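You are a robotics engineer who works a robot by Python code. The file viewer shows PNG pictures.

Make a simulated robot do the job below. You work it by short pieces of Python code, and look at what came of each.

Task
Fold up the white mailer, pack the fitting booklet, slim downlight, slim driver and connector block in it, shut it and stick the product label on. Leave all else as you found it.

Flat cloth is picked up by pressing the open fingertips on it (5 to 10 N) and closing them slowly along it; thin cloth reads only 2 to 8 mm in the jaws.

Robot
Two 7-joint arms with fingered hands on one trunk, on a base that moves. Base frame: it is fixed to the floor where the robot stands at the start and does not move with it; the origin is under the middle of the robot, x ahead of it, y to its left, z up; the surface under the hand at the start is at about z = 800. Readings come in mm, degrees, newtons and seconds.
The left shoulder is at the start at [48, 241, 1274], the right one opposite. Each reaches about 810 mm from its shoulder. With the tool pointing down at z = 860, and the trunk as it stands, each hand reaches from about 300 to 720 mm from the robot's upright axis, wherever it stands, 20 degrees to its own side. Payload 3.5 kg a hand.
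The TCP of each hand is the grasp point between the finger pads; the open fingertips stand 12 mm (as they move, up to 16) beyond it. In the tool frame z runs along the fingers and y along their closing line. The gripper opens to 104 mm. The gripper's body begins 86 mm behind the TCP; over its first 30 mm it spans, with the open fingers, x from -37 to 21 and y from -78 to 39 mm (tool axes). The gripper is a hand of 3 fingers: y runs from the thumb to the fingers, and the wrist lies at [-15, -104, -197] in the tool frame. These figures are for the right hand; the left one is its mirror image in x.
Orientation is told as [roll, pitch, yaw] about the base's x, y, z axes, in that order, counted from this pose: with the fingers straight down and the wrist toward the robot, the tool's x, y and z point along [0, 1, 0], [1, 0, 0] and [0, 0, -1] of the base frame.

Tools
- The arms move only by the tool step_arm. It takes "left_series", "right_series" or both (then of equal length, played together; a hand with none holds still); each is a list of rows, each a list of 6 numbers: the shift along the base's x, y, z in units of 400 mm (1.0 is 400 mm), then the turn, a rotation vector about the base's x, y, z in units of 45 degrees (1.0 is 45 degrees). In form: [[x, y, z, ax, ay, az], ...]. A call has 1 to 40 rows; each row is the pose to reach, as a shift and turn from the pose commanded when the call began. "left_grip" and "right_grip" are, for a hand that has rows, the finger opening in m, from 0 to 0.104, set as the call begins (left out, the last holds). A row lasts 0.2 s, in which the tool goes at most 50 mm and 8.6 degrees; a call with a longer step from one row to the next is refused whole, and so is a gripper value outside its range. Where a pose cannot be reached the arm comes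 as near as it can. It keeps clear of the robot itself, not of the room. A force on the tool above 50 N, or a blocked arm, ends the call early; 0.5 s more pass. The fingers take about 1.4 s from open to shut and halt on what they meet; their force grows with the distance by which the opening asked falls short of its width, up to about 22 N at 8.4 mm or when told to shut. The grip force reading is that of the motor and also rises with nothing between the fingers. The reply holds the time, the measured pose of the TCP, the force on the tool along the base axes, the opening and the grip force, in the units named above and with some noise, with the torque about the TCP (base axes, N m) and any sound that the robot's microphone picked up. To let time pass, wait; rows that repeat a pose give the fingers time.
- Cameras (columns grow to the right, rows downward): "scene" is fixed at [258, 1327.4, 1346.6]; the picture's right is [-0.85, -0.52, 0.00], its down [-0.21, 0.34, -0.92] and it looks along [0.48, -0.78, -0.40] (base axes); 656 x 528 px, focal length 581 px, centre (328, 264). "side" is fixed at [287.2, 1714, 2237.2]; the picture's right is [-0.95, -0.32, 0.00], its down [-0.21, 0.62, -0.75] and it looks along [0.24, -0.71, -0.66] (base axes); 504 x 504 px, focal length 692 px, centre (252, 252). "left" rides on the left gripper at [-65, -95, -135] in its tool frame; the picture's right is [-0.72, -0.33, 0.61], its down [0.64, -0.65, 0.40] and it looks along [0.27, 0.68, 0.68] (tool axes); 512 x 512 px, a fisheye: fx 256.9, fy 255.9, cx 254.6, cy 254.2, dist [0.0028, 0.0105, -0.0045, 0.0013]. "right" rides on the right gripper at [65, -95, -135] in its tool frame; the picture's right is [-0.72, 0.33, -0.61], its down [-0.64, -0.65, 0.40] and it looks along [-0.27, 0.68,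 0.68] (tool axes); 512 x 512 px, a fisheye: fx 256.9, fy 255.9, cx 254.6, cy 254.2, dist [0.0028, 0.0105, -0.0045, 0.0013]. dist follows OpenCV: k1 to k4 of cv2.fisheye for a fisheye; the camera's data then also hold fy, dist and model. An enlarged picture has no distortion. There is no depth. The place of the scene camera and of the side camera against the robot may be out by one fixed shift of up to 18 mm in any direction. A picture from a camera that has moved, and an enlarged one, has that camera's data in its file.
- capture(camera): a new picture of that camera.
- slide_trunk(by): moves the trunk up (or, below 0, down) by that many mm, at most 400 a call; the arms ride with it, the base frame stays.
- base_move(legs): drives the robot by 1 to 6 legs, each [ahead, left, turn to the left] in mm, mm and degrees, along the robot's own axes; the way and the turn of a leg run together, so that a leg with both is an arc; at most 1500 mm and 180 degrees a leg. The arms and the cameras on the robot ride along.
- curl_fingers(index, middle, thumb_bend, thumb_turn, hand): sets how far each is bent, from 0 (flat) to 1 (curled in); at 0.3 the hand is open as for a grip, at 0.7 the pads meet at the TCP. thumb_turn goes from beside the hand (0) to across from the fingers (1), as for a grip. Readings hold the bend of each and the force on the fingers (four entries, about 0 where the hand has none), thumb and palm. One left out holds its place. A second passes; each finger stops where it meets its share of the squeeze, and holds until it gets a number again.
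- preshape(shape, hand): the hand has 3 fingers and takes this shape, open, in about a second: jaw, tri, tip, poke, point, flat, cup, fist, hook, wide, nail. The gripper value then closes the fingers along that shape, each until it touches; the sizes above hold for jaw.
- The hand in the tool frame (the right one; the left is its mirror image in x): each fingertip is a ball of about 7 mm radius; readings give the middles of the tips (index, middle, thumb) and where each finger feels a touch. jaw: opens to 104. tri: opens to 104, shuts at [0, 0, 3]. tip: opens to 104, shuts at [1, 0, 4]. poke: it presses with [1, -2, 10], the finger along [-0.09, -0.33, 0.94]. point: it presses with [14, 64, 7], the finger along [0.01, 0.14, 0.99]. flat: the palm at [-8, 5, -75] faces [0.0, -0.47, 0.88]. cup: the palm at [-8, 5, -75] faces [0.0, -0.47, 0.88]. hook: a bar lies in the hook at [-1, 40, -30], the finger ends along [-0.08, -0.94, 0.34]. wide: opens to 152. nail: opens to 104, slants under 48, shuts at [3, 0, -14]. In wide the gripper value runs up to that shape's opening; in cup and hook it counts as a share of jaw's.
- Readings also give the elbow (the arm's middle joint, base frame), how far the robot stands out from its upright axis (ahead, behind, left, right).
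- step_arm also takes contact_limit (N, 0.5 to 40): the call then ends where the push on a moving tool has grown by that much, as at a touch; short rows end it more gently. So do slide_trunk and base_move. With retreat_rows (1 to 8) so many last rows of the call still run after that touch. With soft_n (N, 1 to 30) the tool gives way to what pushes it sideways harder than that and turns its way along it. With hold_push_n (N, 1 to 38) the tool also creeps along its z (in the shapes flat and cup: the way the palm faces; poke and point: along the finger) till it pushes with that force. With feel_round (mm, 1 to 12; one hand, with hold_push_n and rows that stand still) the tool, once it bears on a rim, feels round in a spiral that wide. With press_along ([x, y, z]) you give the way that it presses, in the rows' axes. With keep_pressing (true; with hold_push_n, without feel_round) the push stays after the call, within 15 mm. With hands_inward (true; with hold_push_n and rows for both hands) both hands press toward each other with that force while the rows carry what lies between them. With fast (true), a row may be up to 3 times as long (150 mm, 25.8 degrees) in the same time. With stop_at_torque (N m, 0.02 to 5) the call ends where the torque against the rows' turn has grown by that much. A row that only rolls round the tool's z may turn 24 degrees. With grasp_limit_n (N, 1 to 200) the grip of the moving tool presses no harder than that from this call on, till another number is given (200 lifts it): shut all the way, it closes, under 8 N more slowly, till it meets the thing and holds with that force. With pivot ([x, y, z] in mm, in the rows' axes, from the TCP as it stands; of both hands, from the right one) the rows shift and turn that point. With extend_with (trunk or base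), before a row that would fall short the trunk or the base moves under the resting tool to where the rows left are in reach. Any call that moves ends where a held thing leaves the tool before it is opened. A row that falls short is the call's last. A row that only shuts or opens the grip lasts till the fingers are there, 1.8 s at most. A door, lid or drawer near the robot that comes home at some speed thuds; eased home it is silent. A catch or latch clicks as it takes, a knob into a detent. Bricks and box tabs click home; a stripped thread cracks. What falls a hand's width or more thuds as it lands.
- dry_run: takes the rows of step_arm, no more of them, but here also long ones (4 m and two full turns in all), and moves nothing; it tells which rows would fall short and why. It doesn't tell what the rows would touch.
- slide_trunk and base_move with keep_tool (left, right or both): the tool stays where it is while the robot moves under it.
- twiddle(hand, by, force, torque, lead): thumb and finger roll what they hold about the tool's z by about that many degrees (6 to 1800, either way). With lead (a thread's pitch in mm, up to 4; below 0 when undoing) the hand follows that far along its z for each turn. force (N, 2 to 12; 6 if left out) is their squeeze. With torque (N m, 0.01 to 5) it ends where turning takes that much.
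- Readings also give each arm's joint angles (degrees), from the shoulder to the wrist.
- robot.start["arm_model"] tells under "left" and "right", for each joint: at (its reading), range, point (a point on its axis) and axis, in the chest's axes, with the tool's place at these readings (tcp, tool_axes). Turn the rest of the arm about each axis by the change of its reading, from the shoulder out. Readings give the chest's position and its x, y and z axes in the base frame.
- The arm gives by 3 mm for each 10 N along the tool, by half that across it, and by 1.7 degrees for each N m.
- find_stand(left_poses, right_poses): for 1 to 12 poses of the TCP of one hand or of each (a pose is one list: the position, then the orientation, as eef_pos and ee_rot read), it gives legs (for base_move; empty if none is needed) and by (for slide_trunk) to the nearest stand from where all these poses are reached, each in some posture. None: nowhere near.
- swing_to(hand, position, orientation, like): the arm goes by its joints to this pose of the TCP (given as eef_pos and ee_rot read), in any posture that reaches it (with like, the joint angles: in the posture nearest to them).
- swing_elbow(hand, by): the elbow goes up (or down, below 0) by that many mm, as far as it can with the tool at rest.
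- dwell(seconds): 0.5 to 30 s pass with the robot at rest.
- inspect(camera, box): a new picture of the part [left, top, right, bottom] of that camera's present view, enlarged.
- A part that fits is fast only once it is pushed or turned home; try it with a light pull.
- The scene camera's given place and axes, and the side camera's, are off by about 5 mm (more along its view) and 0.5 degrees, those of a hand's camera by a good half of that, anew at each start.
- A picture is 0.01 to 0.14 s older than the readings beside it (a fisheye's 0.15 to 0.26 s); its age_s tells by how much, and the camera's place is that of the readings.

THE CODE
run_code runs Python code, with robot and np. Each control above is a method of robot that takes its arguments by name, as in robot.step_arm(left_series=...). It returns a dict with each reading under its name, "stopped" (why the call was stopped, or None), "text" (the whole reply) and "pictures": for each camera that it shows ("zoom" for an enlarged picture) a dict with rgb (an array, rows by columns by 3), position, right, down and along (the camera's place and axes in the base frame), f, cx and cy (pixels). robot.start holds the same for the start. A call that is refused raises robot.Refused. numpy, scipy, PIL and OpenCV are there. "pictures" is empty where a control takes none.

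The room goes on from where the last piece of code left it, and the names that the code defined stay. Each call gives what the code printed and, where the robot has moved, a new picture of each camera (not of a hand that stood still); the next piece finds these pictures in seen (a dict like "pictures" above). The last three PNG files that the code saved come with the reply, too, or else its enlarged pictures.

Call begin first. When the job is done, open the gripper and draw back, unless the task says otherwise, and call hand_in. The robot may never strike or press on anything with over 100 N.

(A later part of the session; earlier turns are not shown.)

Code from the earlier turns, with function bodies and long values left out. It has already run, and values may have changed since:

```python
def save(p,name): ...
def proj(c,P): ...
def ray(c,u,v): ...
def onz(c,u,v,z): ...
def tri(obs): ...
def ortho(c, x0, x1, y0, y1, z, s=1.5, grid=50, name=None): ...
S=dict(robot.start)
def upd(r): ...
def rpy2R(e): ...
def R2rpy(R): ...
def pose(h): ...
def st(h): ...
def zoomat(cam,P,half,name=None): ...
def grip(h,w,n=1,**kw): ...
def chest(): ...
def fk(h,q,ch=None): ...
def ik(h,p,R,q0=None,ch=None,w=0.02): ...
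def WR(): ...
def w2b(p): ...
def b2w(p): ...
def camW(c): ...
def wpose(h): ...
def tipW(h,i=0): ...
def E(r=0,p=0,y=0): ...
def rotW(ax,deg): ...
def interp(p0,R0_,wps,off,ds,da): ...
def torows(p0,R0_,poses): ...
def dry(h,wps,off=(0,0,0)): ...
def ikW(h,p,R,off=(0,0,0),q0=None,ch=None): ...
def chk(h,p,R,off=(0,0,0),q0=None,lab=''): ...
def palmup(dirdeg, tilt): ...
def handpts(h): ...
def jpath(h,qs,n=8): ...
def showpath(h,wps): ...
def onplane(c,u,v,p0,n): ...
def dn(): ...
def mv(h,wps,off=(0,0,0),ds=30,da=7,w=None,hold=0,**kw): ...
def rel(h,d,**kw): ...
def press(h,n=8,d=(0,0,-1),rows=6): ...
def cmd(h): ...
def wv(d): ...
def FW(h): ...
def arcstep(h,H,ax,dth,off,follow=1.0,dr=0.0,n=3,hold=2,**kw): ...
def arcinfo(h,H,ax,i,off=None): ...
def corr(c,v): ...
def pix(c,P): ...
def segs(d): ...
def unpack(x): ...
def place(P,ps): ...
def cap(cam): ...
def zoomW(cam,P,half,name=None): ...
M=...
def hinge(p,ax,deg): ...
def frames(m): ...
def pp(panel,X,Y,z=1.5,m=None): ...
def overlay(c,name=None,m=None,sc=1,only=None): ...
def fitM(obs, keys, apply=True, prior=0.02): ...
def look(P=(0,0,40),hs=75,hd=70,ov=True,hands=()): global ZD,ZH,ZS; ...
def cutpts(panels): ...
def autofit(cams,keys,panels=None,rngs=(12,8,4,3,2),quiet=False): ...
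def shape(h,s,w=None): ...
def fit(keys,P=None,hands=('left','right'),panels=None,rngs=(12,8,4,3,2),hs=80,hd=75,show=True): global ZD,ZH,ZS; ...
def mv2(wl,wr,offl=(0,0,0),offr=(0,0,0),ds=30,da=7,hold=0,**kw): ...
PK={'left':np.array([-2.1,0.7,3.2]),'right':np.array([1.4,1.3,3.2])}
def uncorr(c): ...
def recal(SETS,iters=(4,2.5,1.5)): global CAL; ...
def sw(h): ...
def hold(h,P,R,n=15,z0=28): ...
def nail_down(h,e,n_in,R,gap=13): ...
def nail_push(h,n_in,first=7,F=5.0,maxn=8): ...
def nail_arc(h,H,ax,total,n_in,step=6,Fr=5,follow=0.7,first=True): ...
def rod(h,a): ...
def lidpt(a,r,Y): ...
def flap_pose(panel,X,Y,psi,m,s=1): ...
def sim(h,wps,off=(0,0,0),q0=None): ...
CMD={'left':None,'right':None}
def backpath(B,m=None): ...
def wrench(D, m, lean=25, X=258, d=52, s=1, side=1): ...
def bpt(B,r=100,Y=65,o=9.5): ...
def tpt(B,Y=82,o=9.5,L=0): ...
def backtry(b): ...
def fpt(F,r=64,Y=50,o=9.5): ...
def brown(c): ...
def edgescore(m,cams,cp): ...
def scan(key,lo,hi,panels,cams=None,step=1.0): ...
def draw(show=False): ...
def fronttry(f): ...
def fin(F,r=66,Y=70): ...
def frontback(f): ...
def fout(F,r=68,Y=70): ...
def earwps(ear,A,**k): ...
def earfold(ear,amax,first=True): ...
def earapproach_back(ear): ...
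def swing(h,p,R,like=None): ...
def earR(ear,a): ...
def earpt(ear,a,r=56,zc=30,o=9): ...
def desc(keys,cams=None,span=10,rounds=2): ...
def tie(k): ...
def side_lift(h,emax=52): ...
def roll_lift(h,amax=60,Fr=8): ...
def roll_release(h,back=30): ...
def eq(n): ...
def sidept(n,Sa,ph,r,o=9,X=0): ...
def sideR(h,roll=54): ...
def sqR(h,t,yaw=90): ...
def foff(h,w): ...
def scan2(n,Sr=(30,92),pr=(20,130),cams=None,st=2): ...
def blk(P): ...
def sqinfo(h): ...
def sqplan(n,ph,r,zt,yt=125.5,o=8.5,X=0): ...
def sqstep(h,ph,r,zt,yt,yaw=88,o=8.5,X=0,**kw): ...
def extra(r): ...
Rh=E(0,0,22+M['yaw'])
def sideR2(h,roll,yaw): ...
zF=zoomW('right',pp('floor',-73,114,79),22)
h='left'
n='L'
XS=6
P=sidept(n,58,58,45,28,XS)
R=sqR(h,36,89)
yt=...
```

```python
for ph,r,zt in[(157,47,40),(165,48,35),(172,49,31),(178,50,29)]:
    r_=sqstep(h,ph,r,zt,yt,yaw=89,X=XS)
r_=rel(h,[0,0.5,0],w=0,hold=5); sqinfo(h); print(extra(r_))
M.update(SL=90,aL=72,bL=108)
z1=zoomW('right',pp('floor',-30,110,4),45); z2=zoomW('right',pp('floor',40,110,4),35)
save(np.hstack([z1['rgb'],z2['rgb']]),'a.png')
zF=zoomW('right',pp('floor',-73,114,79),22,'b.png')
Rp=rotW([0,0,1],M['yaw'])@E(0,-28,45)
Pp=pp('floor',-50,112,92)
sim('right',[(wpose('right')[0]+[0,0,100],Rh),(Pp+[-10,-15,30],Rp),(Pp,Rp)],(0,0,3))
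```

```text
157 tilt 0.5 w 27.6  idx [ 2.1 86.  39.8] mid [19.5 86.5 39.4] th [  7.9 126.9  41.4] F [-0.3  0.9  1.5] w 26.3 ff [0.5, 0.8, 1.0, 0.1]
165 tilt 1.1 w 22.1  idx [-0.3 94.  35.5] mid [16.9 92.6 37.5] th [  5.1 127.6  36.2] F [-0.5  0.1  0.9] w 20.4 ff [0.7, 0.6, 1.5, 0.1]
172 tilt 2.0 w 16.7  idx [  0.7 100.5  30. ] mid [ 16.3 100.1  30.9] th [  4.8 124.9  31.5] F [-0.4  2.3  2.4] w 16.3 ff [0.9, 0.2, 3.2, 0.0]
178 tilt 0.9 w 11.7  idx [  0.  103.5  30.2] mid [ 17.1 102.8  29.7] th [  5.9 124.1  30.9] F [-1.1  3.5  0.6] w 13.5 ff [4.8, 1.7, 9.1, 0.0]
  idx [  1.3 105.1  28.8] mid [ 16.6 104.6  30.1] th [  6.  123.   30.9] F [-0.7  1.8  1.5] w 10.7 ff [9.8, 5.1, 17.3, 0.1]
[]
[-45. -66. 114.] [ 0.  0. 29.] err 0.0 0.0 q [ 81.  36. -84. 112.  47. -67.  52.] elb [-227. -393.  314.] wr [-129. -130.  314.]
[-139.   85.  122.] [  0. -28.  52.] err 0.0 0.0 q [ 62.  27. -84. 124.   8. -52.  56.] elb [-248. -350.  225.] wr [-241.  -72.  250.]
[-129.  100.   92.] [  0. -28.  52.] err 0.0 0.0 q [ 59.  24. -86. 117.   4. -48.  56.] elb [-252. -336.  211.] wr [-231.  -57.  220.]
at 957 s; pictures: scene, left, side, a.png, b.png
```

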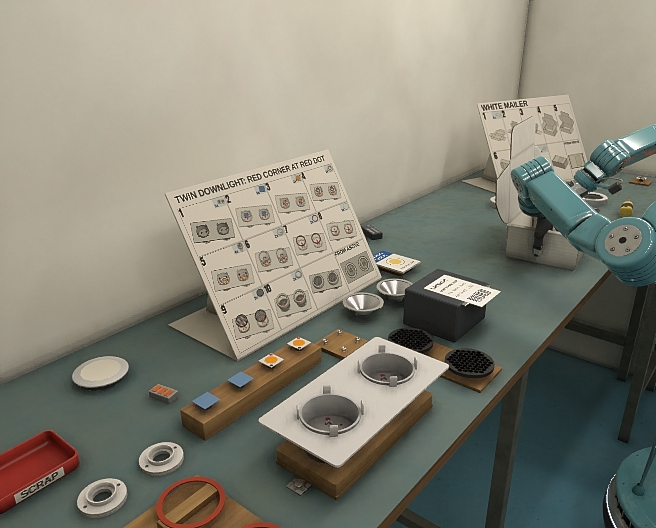

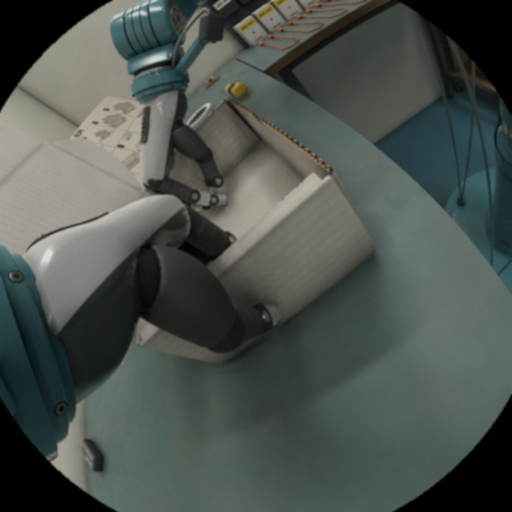

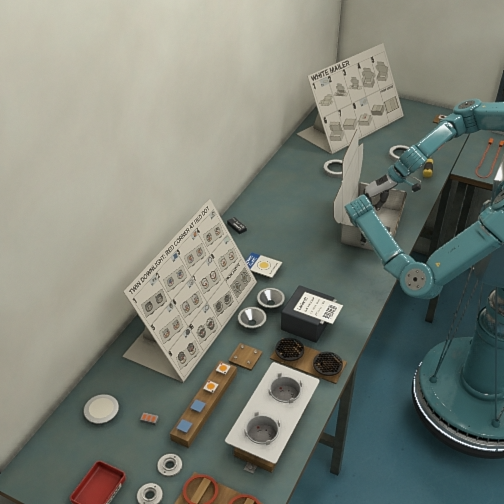

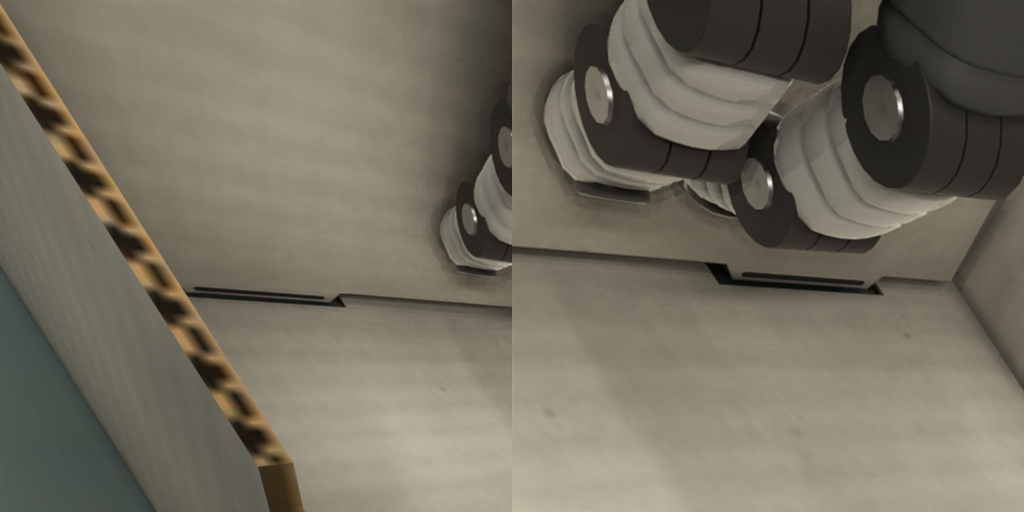

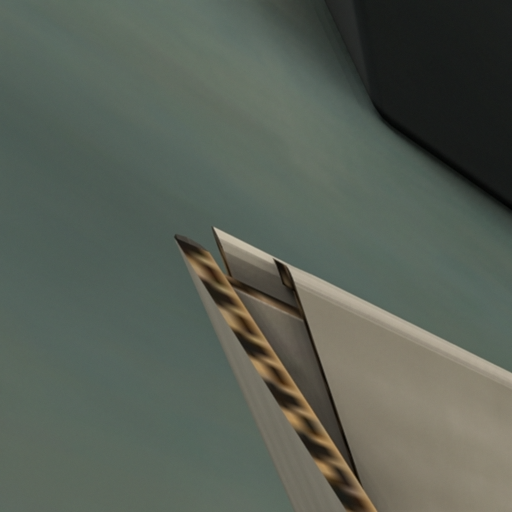

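```python
h='right'
p,R=wpose(h); CMD[h]=None
mv(h,[(p+[0,0,12],R)],ds=4); sqinfo('left')
mv(h,[([p[0]-10,p[1]+5,118],R),(Pp+[-12,-18,28],Rp),(Pp+[0,-6,10],Rp)],off=(0,0,3)); sw(h); sqinfo('left')
fit(['x','y','yaw'],P=(-70,30,40),hs=70,hd=60,panels=['SR','SL','F'],rngs=(4,3,2))
zF=zoomW('right',pp('floor',-70,114,82),30,'b.png'); sqinfo('right'); sqinfo('left')
```

```text
idx [  1.6 104.4  28.3] mid [ 16.9 104.   29.7] th [  6.3 122.3  30.4] F [-0.4  1.7  2.5] w 10.6 ff [10.3, 5.9, 16.9, 0.1]
right [-127.5, 89.3, 105.6] rpy [-0.1, -27.9, 52.2] F [-0.4, 0.2, 0.1] w 0.0 tips [[-130.9, 96.8, 104.8], [-118.3, 84.0, 104.2], [-125.8, 88.5, 104.4]] ff [0.0, 0.0, 0.0, 0.1] q [64, 26, -88, 120, 5, -49, 60] elb [-242.0, -346.0, 226.0]
  idx [  1.6 104.3  28.3] mid [ 17.9 104.   30.2] th [  6.3 122.2  30.3] F [-0.6  0.1  1.5] w 10.8 ff [9.8, 7.3, 17.2, 0.0]
{'x': -63.2, 'y': -5.8, 'yaw': 6.6} [0, 0, 7, 5] med 0.13
  idx [-55.5 109.6 104.8] mid [-44.5  95.5 104.2] th [-51.5 100.7 104.4] F [-0.4  0.2  0.1] w 0.0 ff [0.0, 0.0, 0.0, 0.1]
  idx [ -1.5 104.9  28.3] mid [ 14.8 104.7  30.2] th [  3.1 122.8  30.3] F [-0.6  0.1  1.5] w 10.8 ff [9.8, 7.3, 17.2, 0.0]
at 961 s; pictures: scene, right, side, a.png, c.png, b.png
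```

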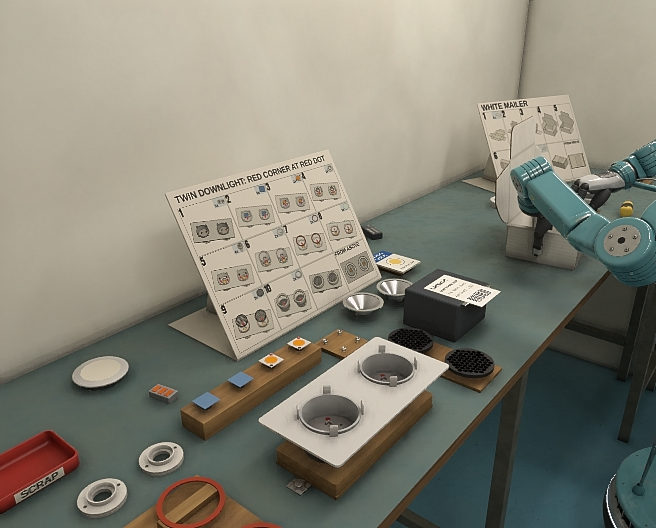

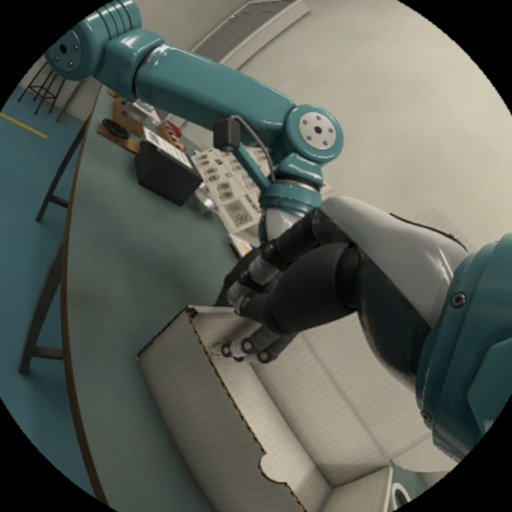

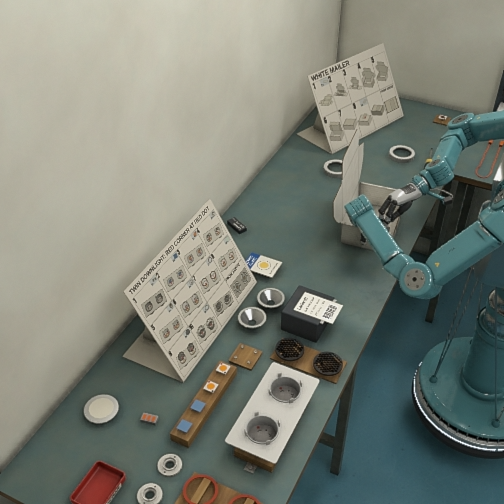

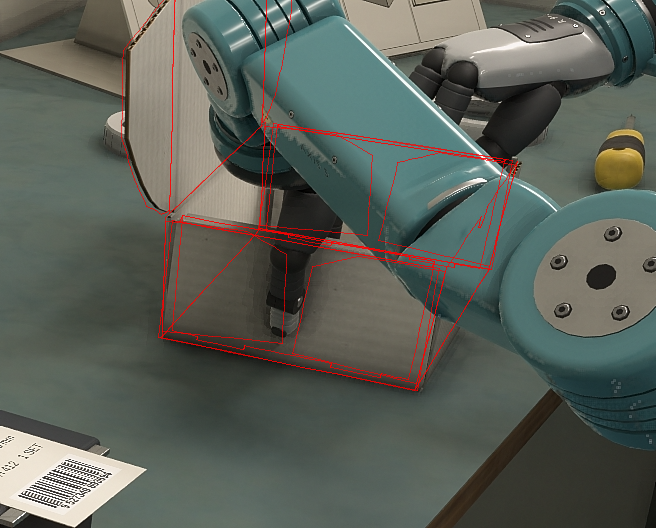

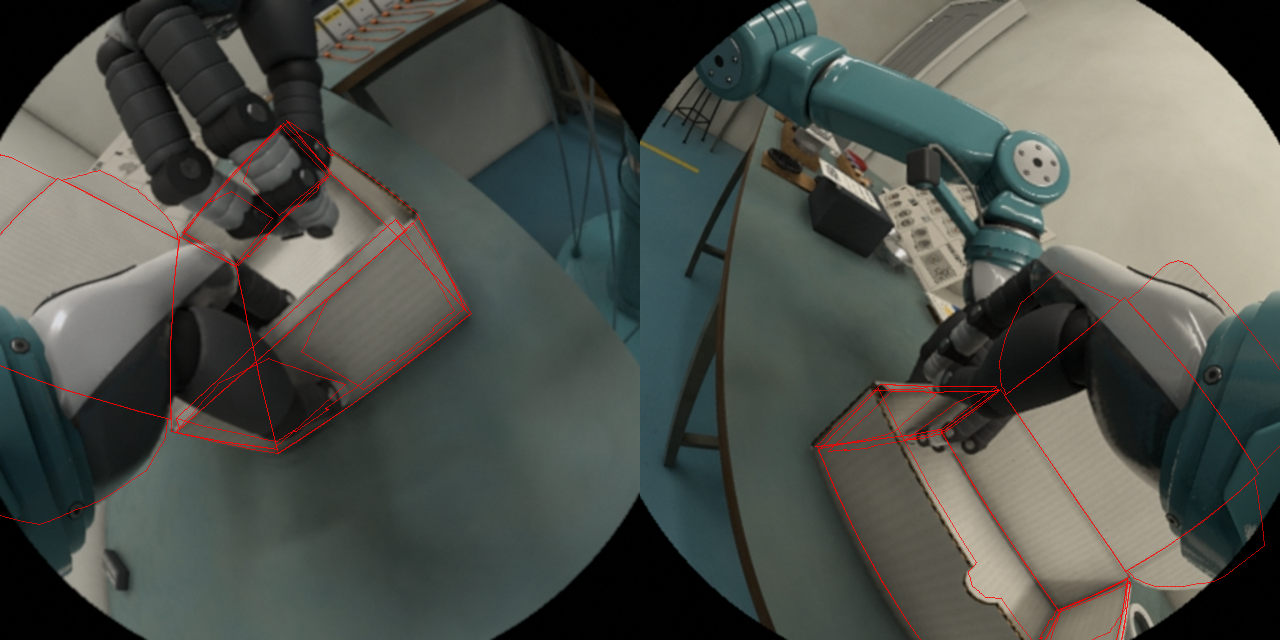

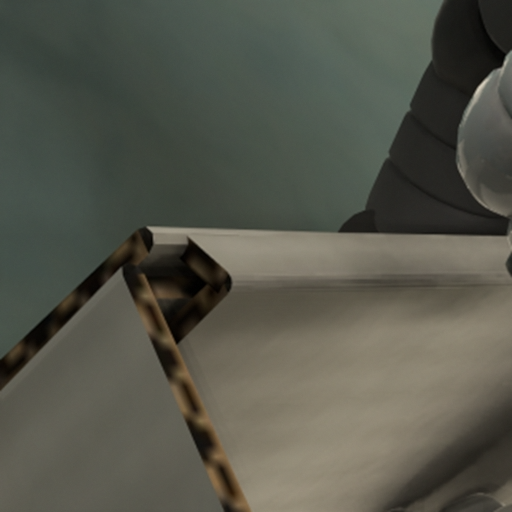

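```python
M.update(x=-65.3,y=-5.4,yaw=7.1)
t=blk(tipW('right',0)); print(t)
ey=frames(M)['floor'][:3,1]
rel('right',ey*(110.8-t[1]),hold=2)
r_=rel('right',[0,0,-22],ds=2,contact_limit=2); sw('right')
for k in range(10):
    r_=rel('right',[0,0,-1.8],hold=2); print(extra(r_),FW('right').round(1),blk(tipW('right',0)).round(1),end=''); sqinfo('left')
    if FW('right')[2]>17: break
r_=rel('left',[0,0,0],w=0,hold=4,grasp_limit_n=4); print(extra(r_),FW('right').round(1)); sqinfo('left')
zF=zoomW('right',pp('floor',-70,114,82),30,'b.png'); z=zoomW('right',pp('floor',0,100,10),45,'a.png')
```

```text
[-52.43126411 109.54475078 104.78311877]
STOP: stopped in row 9 (right hand): the force on the tool changed by as much as was asked; the commanded pose now l
right [-127.7, 90.9, 91.2] rpy [0.0, -27.9, 52.2] F [-1.3, -0.5, 1.1] w 0.0 tips [[-129.1, 97.9, 89.1], [-118.5, 85.9, 87.5], [-128.4, 89.1, 88.3]] ff [0.0, 0.1, 0.0, 0.0] q [62, 25, -88, 118, 3, -47, 59] elb [-249.0, -341.0, 221.0]
[] [-0.3  0.4  3.1] [-51.5 111.5  88.2]  idx [  1.2 104.3  28.3] mid [ 17.7 104.2  30.1] th [  6.  122.2  30.3] F [ 0.4 -0.3 -0.1] w 11.4 ff [9.6, 8.0, 17.4, 0.1]
[] [-0.8  0.6  5.5] [-52.  111.8  87.4]  idx [  1.2 104.3  28.3] mid [ 17.7 104.2  30.1] th [  6.  122.2  30.3] F [ 0.7 -0.2  0.5] w 11.4 ff [9.7, 8.0, 17.3, 0.0]
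[] [-1.   0.8  7.3] [-52.2 112.   87.1]  idx [  1.1 104.3  28.3] mid [ 17.6 104.2  30.1] th [  7.  122.5  30. ] F [ 0.8  0.1 -0.8] w 11.1 ff [8.8, 8.0, 16.8, 0.1]
[] [-1.2 -0.5 10.1] [-50.2 113.7  87.2]  idx [  1.1 104.3  28.3] mid [ 17.6 104.2  30.1] th [  7.  122.5  30. ] F [ 0.6 -0.   0. ] w 11.1 ff [8.9, 8.0, 16.7, 0.1]
[] [-0.6 -0.3 12.6] [-50.2 113.9  87.2]  idx [  1.1 104.3  28.3] mid [ 17.6 104.2  30.1] th [  7.  122.5  30. ] F [1.7 0.1 0.3] w 11.1 ff [8.7, 8.0, 16.7, 0.0]
[] [-0.6 -1.9 15.7] [-49.9 113.6  86.9]  idx [  1.  104.2  28.3] mid [ 17.5 104.1  30.1] th [  6.9 122.4  30. ] F [ 1.1  1.  -0.4] w 11.1 ff [8.7, 7.7, 16.8, 0.0]
[] [-0.3 -2.7 20. ] [-49.5 114.1  87. ]  idx [  1.  104.4  28.3] mid [ 17.5 104.3  30.1] th [  6.9 122.6  30. ] F [2.2 0.8 0.2] w 11.1 ff [8.6, 7.4, 16.8, 0.0]
[] [-0.3 -1.3 18.1]
  idx [ -0.2 101.9  28.8] mid [ 16.6 102.4  30.5] th [  6.4 123.8  30.2] F [1.5 0.8 2.2] w 8.8 ff [0.8, 1.4, 2.6, 0.0]
at 970 s; pictures: scene, right, side, b.png, a.png
```

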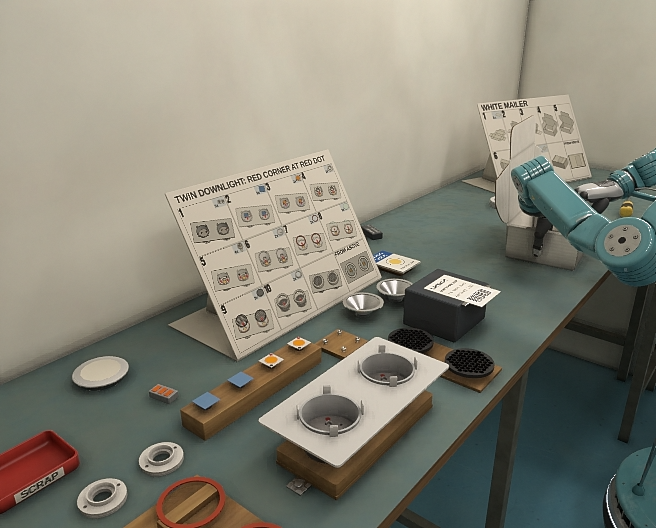

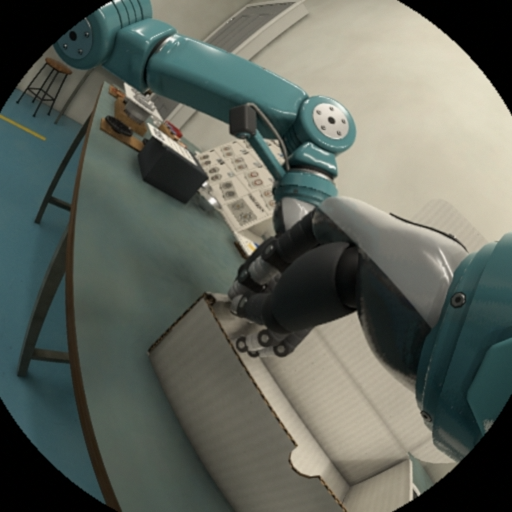

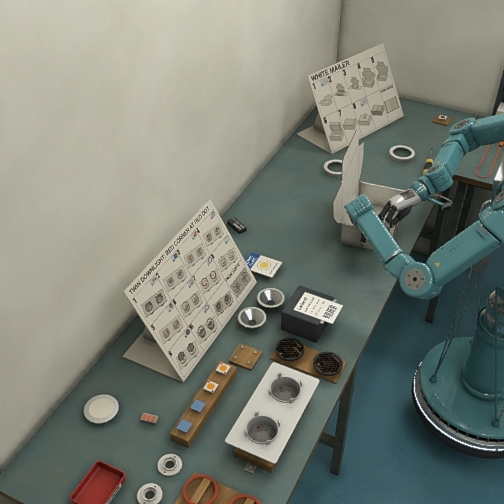

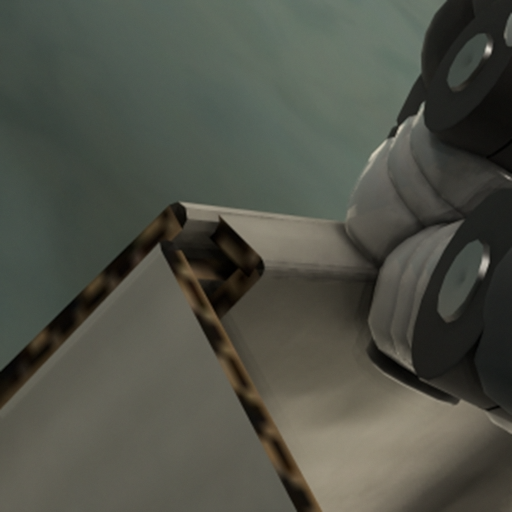

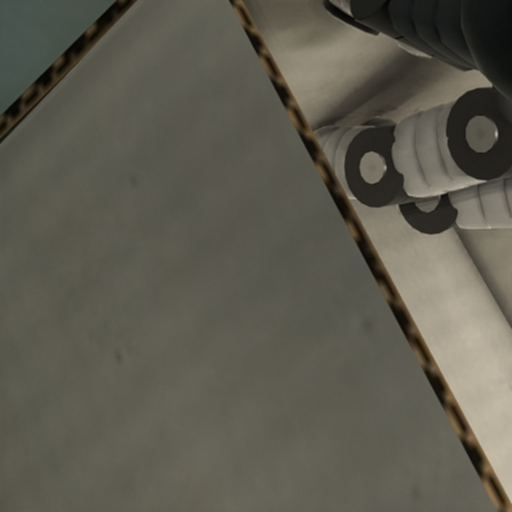

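```python
r_=rel('left',[0,0,0],w=0,hold=3,grasp_limit_n=7); sqinfo('left')
r_=rel('right',[0,0,17],ds=3); t=blk(tipW('right',0)); print(t)
rel('right',ey*(106.5-t[1]),hold=2)
r_=rel('right',[0,0,-16],ds=2,contact_limit=2); sqinfo('right')
for k in range(11):
    r_=rel('right',[0,0,-1.8],hold=2); print(extra(r_),FW('right').round(1),blk(tipW('right',0)).round(1),end=''); sqinfo('left')
    if FW('right')[2]>19 or any('click' in l for l in extra(r_)): break
zF=zoomW('right',pp('floor',-70,114,82),30,'b.png'); z=zoomW('left',pp('floor',-55,114,80),60,'a.png')
```

```text
idx [  0.8 103.4  29.4] mid [ 17.5 103.5  30.2] th [  6.4 124.   29.4] F [ 0.7 -0.   0.7] w 8.0 ff [2.4, 2.7, 5.1, 0.0]
[-50.94930074 111.3931735   92.26127581]
STOP: stopped in row 5 (right hand): the force on the tool changed by as much as was asked; the commanded pose now l
  idx [-54.3 102.4  86.9] mid [-39.6  93.8  87.6] th [-46.8 100.4  91.1] F [-0.4 -0.3  0.2] w 0.0 ff [0.0, 0.0, 0.1, 0.0]
[] [ 0.3 -0.1  0.8] [-54.3 102.9  84.5]  idx [  1.1 103.4  29.5] mid [ 17.8 103.5  30.3] th [  6.6 122.9  30.2] F [ 0.1 -0.7  0.6] w 7.9 ff [2.3, 3.0, 5.3, 0.0]
[] [ 0.7 -0.1  0.6] [-54.7 102.7  83.7]  idx [  1.1 103.4  29.5] mid [ 17.8 103.5  30.3] th [  6.6 122.9  30.2] F [ 0.2  0.2 -0.4] w 7.9 ff [2.3, 2.8, 5.4, 0.0]
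[] [-0.6  0.2  0.2] [-57.5 101.6  83.5]  idx [  1.1 103.4  29.5] mid [ 17.8 103.5  30.3] th [  6.6 122.9  30.2] F [0.5 1.  0.8] w 7.9 ff [2.4, 2.8, 5.4, 0.1]
[] [ 0.  -0.2 -0.3] [-57.9 101.1  81.9]  idx [  1.1 103.4  29.5] mid [ 17.8 103.5  30.3] th [  6.6 122.9  30.2] F [ 0.7 -0.4  0.7] w 7.9 ff [2.3, 2.8, 5.4, 0.0]
[] [ 0.4 -0.6 -0.1] [-57.9 100.5  79.5]  idx [  1.1 103.4  29.5] mid [ 17.8 103.5  30.3] th [  6.6 122.9  30.2] F [-0.3  0.4  0.7] w 7.9 ff [2.2, 2.8, 5.4, 0.0]
[] [0.2 0.  0.5] [-56.4 102.2  77.9]  idx [  1.1 103.4  29.5] mid [ 17.8 103.5  30.3] th [  6.6 122.9  30.2] F [0.4 0.7 0.7] w 7.9 ff [2.3, 2.8, 5.3, 0.0]
[] [ 0.3 -0.2  1.2] [-58.1  99.8  76.8]  idx [  1.1 103.4  29.5] mid [ 17.8 103.5  30.3] th [  6.6 122.9  30.2] F [0.4 0.1 1. ] w 7.8 ff [2.3, 2.8, 5.4, 0.0]
[] [ 0.1 -1.  -0.1] [-58.   99.6  74.2]  idx [  1.1 103.4  29.5] mid [ 17.8 103.5  30.3] th [  6.6 122.9  30.2] F [-0.1  0.1  1. ] w 7.8 ff [2.3, 2.7, 5.5, 0.1]
[] [ 0.8 -0.6  0.1] [-56.6 100.1  72.4]  idx [  1.1 103.5  29.5] mid [ 17.8 103.6  30.3] th [  6.8 124.4  29.3] F [-0.9  0.3  0.6] w 7.8 ff [2.3, 2.9, 5.5, 0.0]
[] [ 0.2 -0.9  1.2] [-56.9  99.6  67.7]  idx [  1.  103.5  29.4] mid [ 17.7 103.6  30.3] th [  6.8 124.4  29.3] F [-0.3  1.1  1.6] w 8.0 ff [2.1, 2.9, 6.0, 0.0]
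[] [ 0.4 -1.2  0.1] [-57.3  99.2  68.1]  idx [  1.1 103.5  29.4] mid [ 17.8 103.6  30.3] th [  6.8 124.4  29.3] F [0.5 1.  0.6] w 8.0 ff [2.0, 3.0, 5.8, 0.0]
at 987 s; pictures: scene, right, side, b.png, a.png
```

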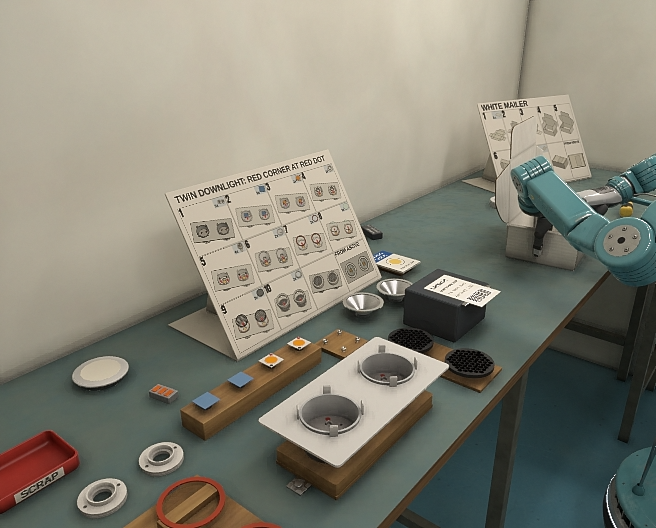

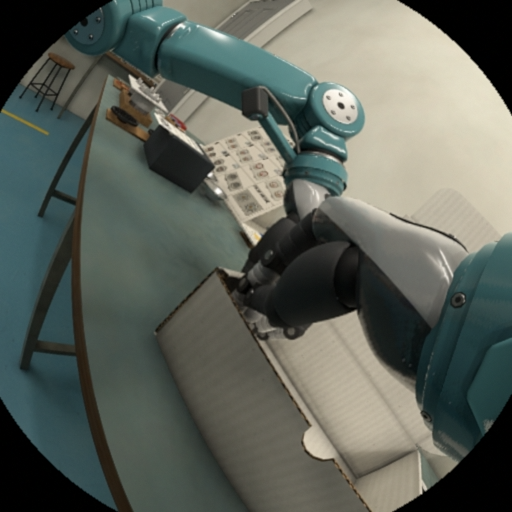

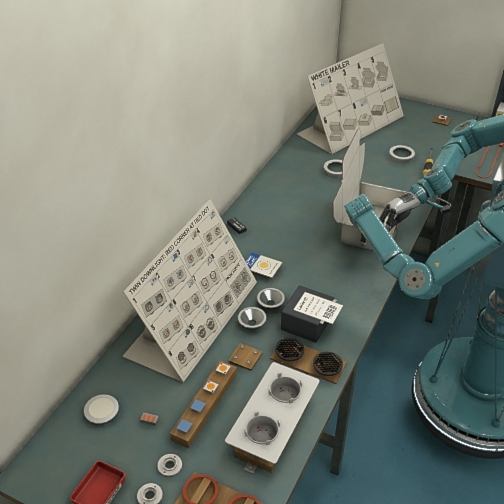

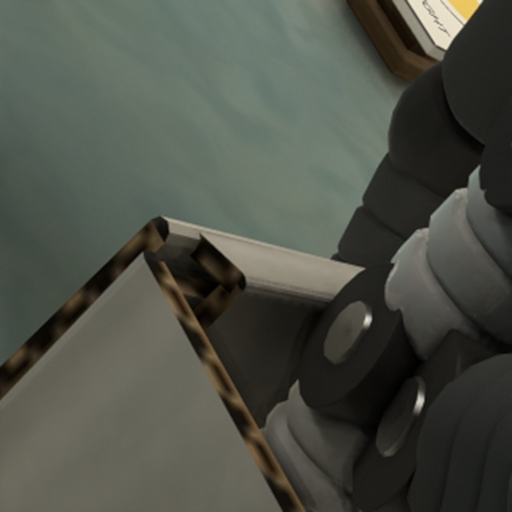

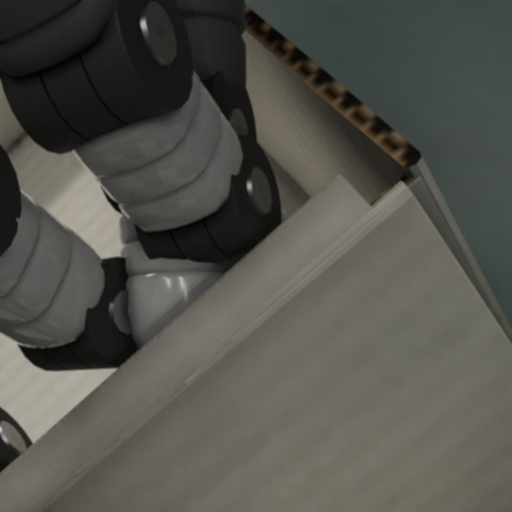

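```python
h='right'
rel(h,[0,0,30],ds=6,hold=2)
def aim(h,i,Pb,axes=(0,1,2),n=3):
    T=frames(M)['floor'][:3,:3]
    for k in range(n):
        d=np.asarray(Pb,float)-blk(tipW(h,i)); d=np.array([d[j] if j in axes else 0 for j in range(3)])
        if np.linalg.norm(d)<0.8: break
        p,R=wpose(h) if k==0 else CMD[h]
        CMD[h]=None if k==0 else CMD[h]
        rel(h,T@d,hold=2)
    print('aim',blk(tipW(h,i)).round(1))
aim(h,0,[-50,109.5,94])
r_=rel(h,[0,0,-10],ds=2,contact_limit=1.5); sqinfo(h)
z=zoomW('left',pp('floor',-55,114,80),60,'a.png')
```

```text
aim [-50.5 108.7  92.8]
STOP: stopped in row 5 (right hand): the force on the tool changed by as much as was asked; the commanded pose now l
  idx [-49.2 111.3  86.2] mid [-35.  101.3  85.8] th [-37.1 113.7  98.1] F [-0.3 -0.1  2. ] w 0.0 ff [0.1, 0.1, 0.1, 0.0]
at 996 s; pictures: scene, right, side, a.png
```

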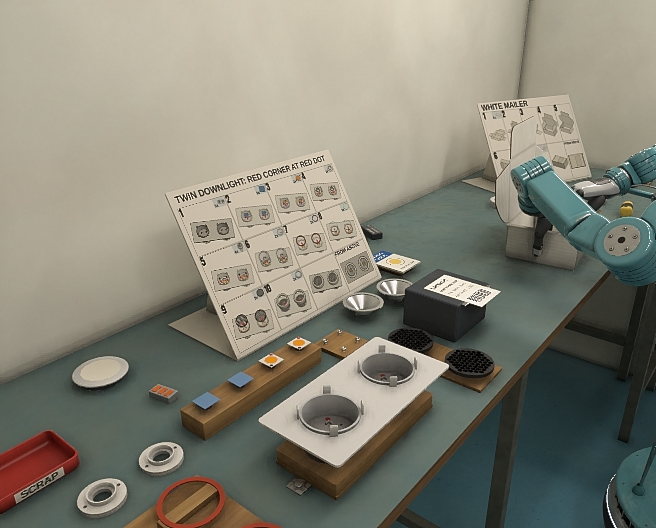

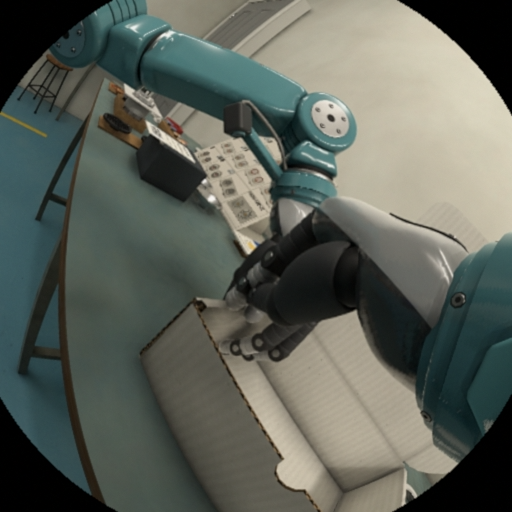

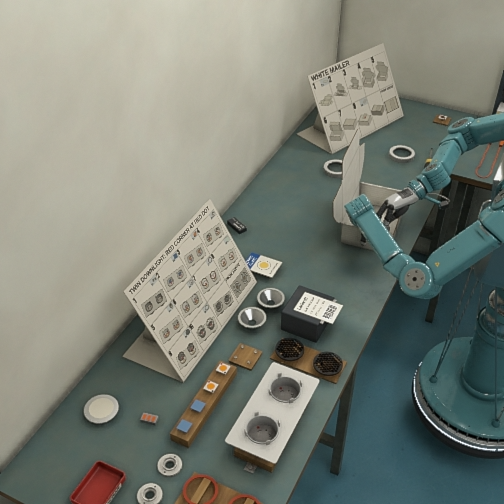

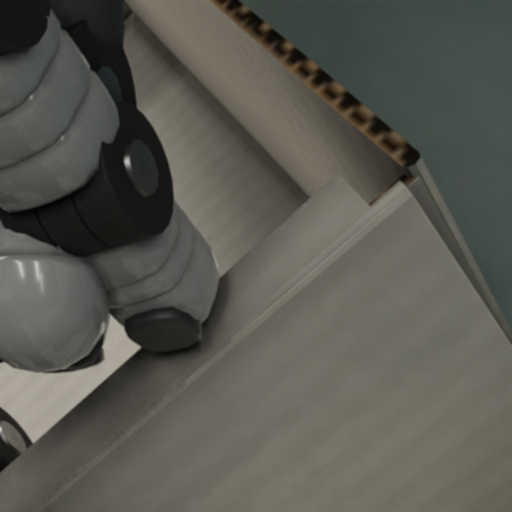

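```python
for k in range(12):
    r_=rel('right',np.array([0,0,-1.8])-ey*0.2,hold=2); print(extra(r_),FW('right').round(1),blk(tipW('right',0)).round(1),end=''); sqinfo('left')
    if FW('right')[2]>19 or any('click' in l for l in extra(r_)) or tipW('right',0)[2]<82: break
zF=zoomW('right',pp('floor',-70,114,82),30,'b.png'); z=zoomW('left',pp('floor',-55,114,80),60,'a.png')
```

```text
[] [0.2 0.2 2.5] [-48.7 112.4  88.7]  idx [  1.1 103.4  29.4] mid [ 17.8 103.5  30.3] th [  6.8 124.3  29.3] F [ 1.2 -0.7 -0.8] w 7.6 ff [2.3, 2.9, 5.2, 0.0]
[] [ 0.9 -0.1  5.5] [-48.5 113.5  86.6]  idx [  1.  103.4  29.4] mid [ 17.7 103.5  30.3] th [  6.7 124.3  29.3] F [ 0.8 -0.6  0.7] w 7.6 ff [2.3, 3.0, 5.2, 0.0]
[] [-0.5  0.4  6.8] [-48.5 113.4  86.2]  idx [  0.8 103.3  29.3] mid [ 17.5 103.4  30.2] th [  6.5 124.2  29.2] F [-0.   0.2  0.6] w 7.6 ff [2.3, 3.2, 5.4, 0.0]
[] [-0.1  0.2  8.4] [-48.1 112.9  87.2]  idx [  0.8 103.3  29.3] mid [ 17.5 103.4  30.2] th [  6.5 124.2  29.2] F [ 0.4 -0.6  0. ] w 7.6 ff [2.4, 3.1, 5.3, 0.1]
[] [-0.9 -0.7 10.2] [-48.1 112.9  86.9]  idx [  0.8 103.3  29.3] mid [ 17.5 103.4  30.2] th [  6.3 123.3  29.8] F [ 0.7 -0.  -0.4] w 7.6 ff [2.4, 2.9, 5.2, 0.0]
[] [-0.4  0.2 13.2] [-48.5 112.   85.5]  idx [  0.7 103.3  29.3] mid [ 17.4 103.4  30.2] th [  6.2 123.3  29.8] F [1.4 0.5 0.6] w 7.6 ff [2.3, 3.1, 5.3, 0.1]
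  >> heard: click, click
['heard: click, click'] [-0.6  0.2 15.8] [-48.6 112.1  85.3]  idx [  0.8 103.4  29.2] mid [ 17.5 103.5  30.1] th [  5.5 124.2  29.3] F [1.5 0.1 0.2] w 7.6 ff [2.2, 2.9, 5.3, 0.0]
at 1005 s; pictures: scene, right, side, b.png, a.png
```

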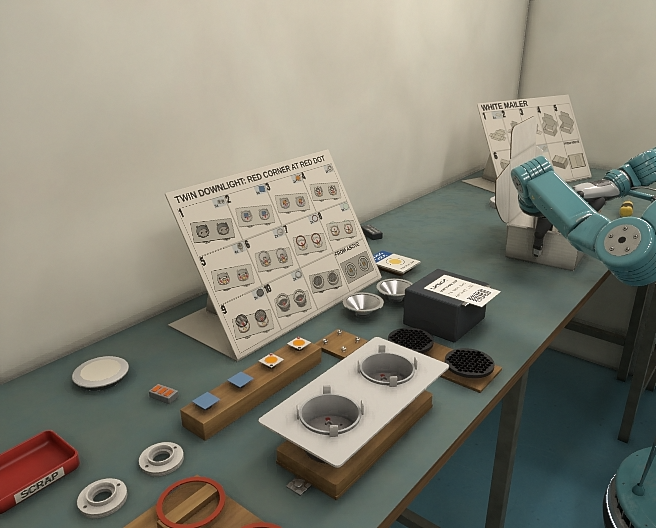

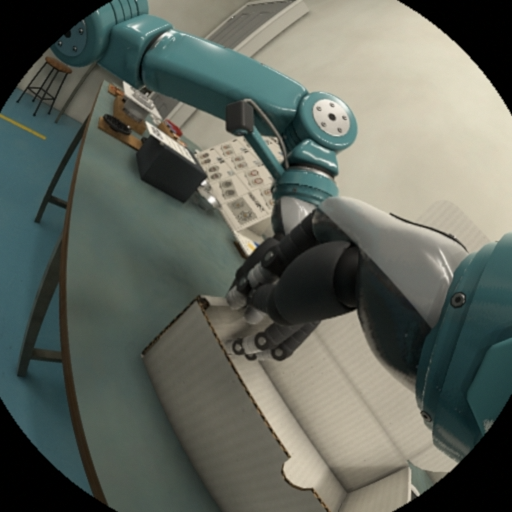

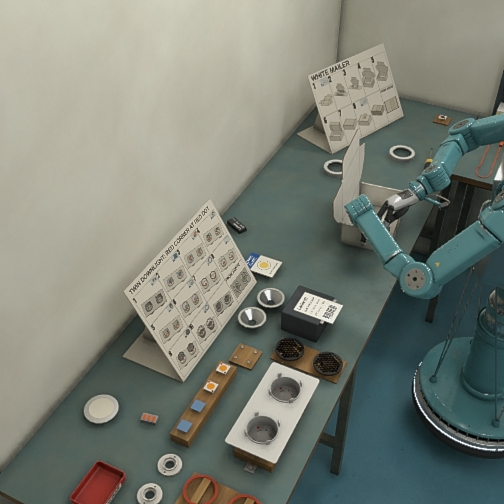

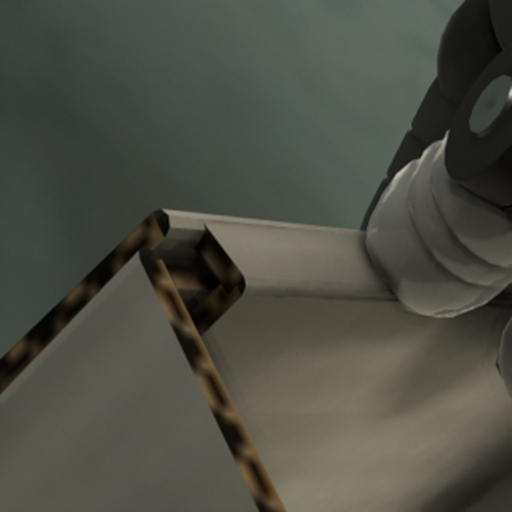

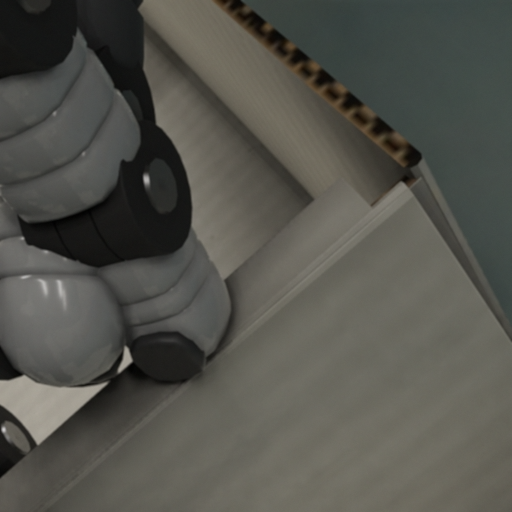

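```python
r_=rel('right',[0,0,18],ds=3); print(extra(r_))
rel('right',[-10,-60,40])
r_=rel('left',[0,0,0],w=40,hold=3,grasp_limit_n=200); print(extra(r_)); sqinfo('left')
r_=rel('left',[0,0,100]); print(extra(r_))
mv('right',[([-150,-150,190],E(0,-10,25))],w=60)
p,R=cmd('left'); mv('left',[(p+[-20,60,40],R),([-100,240,190],E(0,0,-20))],w=60)
M.update(aL=88,bL=92,SL=90,eFL=90,eBL=90,eFR=90,eBR=90)
fit(['x','y','yaw'],P=(-60,0,60),hs=70,hd=60,panels=['SR','SL','F','DL','DR','T'],rngs=(4,3,2)); sw('left'); sw('right')
```

```text
[]
[]
  idx [-0.2 86.6 30.9] mid [18.7 86.  31. ] th [  5.6 140.7  30.2] F [-0.4  0.7  0.8] w 38.7 ff [0.0, 0.1, 0.0, 0.0]
[]
  >> right hand out of reach, approached as far as the arm can: row 5 (row 5: joint 4 at its end (1 is at the shoulder); short by 29.0 mm and 5.0 degrees)
{'x': -65.3, 'y': -7.0, 'yaw': 6.3} [38, 53, 15, 24] med 0.41
left [-102.6, 239.6, 191.5] rpy [-0.1, -0.1, -19.8] F [0.4, 0.8, 0.4] w 59.5 tips [[-69.7, 221.1, 187.3], [-64.3, 236.7, 187.8], [-138.6, 252.5, 188.1]] ff [0.0, 0.0, 0.1, 0.0] q [38, 46, -16, 132, 53, -97, 26] elb [-345.0, 453.0, 219.0]
right [-141.7, -70.2, 166.0] rpy [1.0, -17.5, 36.4] F [0.2, -0.5, -0.3] w 59.1 tips [[-116.2, -43.6, 172.6], [-105.3, -58.0, 172.9], [-169.5, -91.2, 152.0]] ff [0.1, 0.0, 0.1, 0.0] q [72, 51, -80, 144, 26, -65, 62] elb [-285.0, -457.0, 301.0]
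at 1020 s; pictures: scene, right, left, side, a.png, b.png, c.png
```

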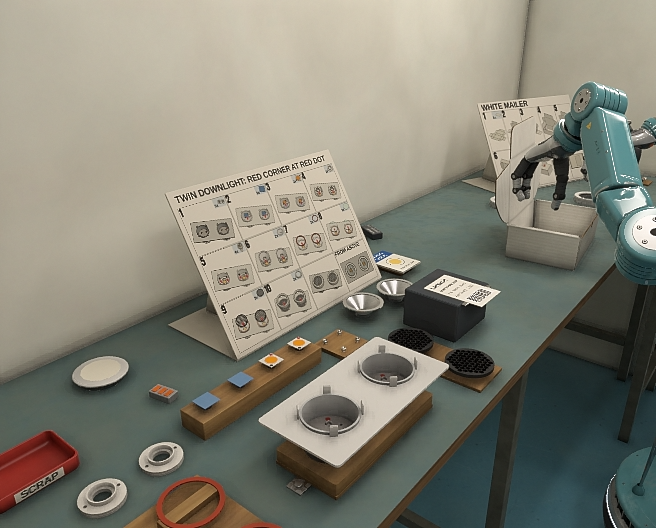

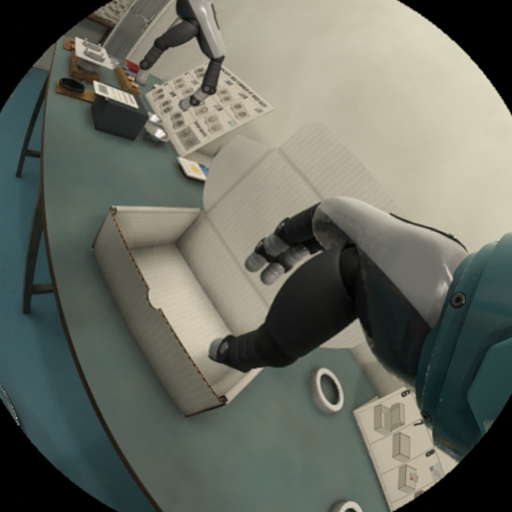

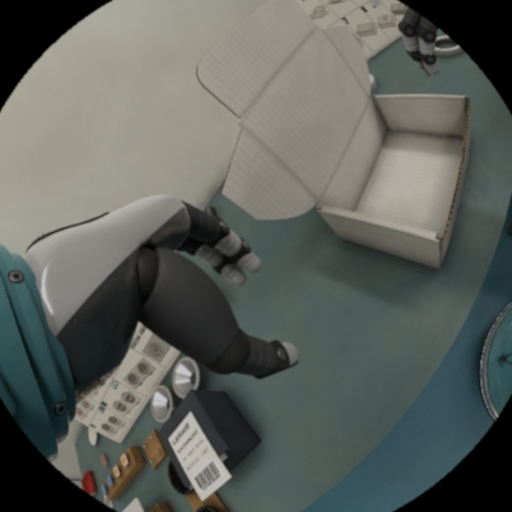

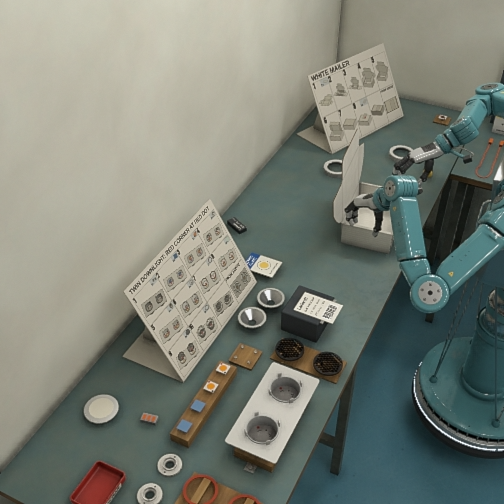

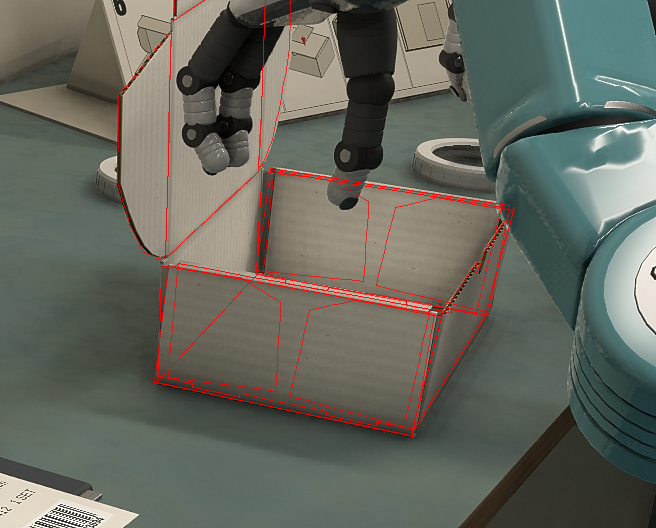

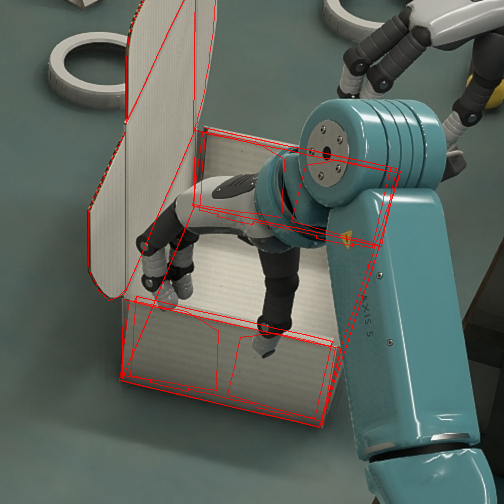

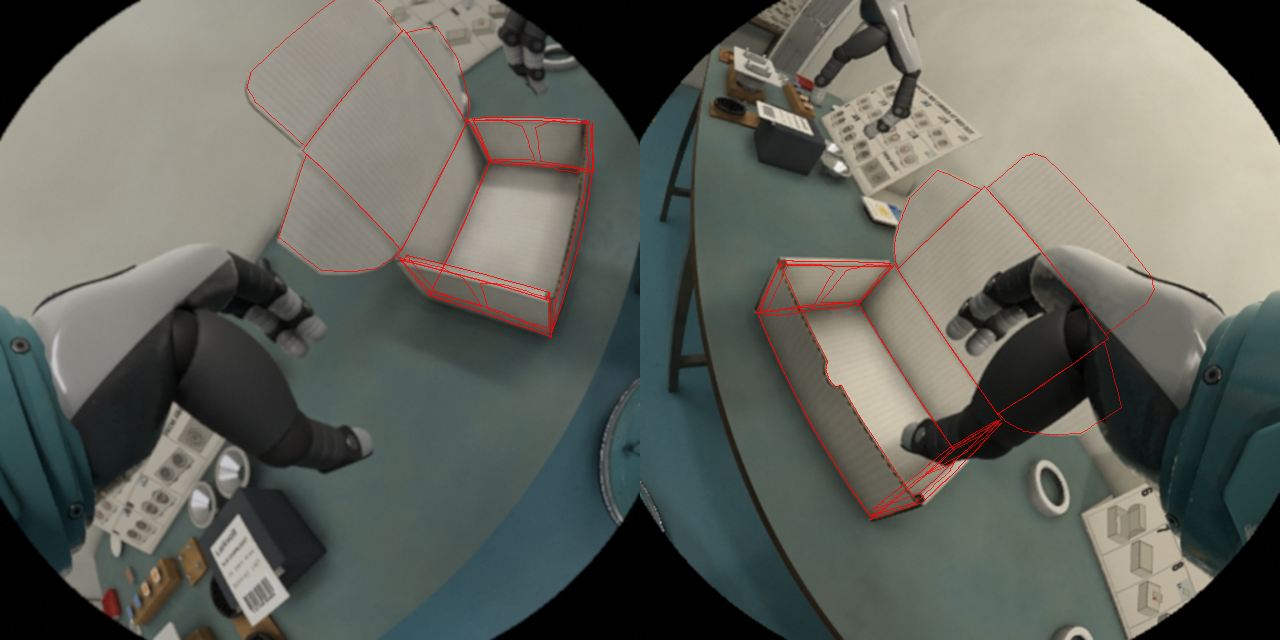

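```python
mv('right',[([-100,-230,170],E(0,-10,20))])
mv('left',[([20,300,150],E(0,-10,-10))])
zb1=zoomW('left',[180,348,15],45); zb2=zoomW('scene',[180,348,15],28); zb3=zoomW('side',[180,348,15],24)
zd1=zoomW('left',[330,205,10],25); zd2=zoomW('scene',[330,205,10],14); zd3=zoomW('side',[330,205,10],12)
save(np.hstack([zb1['rgb'][:504],zd1['rgb'][:504]]),'a.png'); save(np.hstack([zb2['rgb'],zd2['rgb']]),'b.png'); save(np.hstack([zb3['rgb'],zd3['rgb']]),'c.png')
def bpose(p,R): return [float(v) for v in w2b(p)]+[float(v) for v in R2rpy(WR()@R)]
for nm,p,R in[('booklet',[180,348,15],E(0,0,-60)),('booklet',[180,348,15],E(0,0,0)),('driver',[330,205,10],E(0,0,0)),('driver',[330,205,10],E(0,-25,-20))]:
    try: print(nm,robot.find_stand(left_poses=[bpose(p,R)])['text'])
    except Exception as e: print(e)
print(S['robot x, y, heading'],S['stands out'],S['chest position'],S['trunk travel left (down, up)'])
```

```text
booklet legs: [[150.0, 75.0, 0.0]]
by: -100.0
booklet legs: [[75.0, 0.0, 0.0]]
by: -100.0
driver legs: [[150.0, 0.0, 0.0], [0.0, 0.0, -15.0]]
by: -100.0
driver legs: [[75.0, 0.0, 0.0], [0.0, 0.0, -15.0]]
by: -200.0
[11.5, -14.4, -7.1] [633.0, 240.0, 513.0, 590.0] [63.3, -18.9, 1192.3] [-285.0, 469.0]
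at 1024 s; pictures: scene, right, left, side, a.png, b.png, c.png
```

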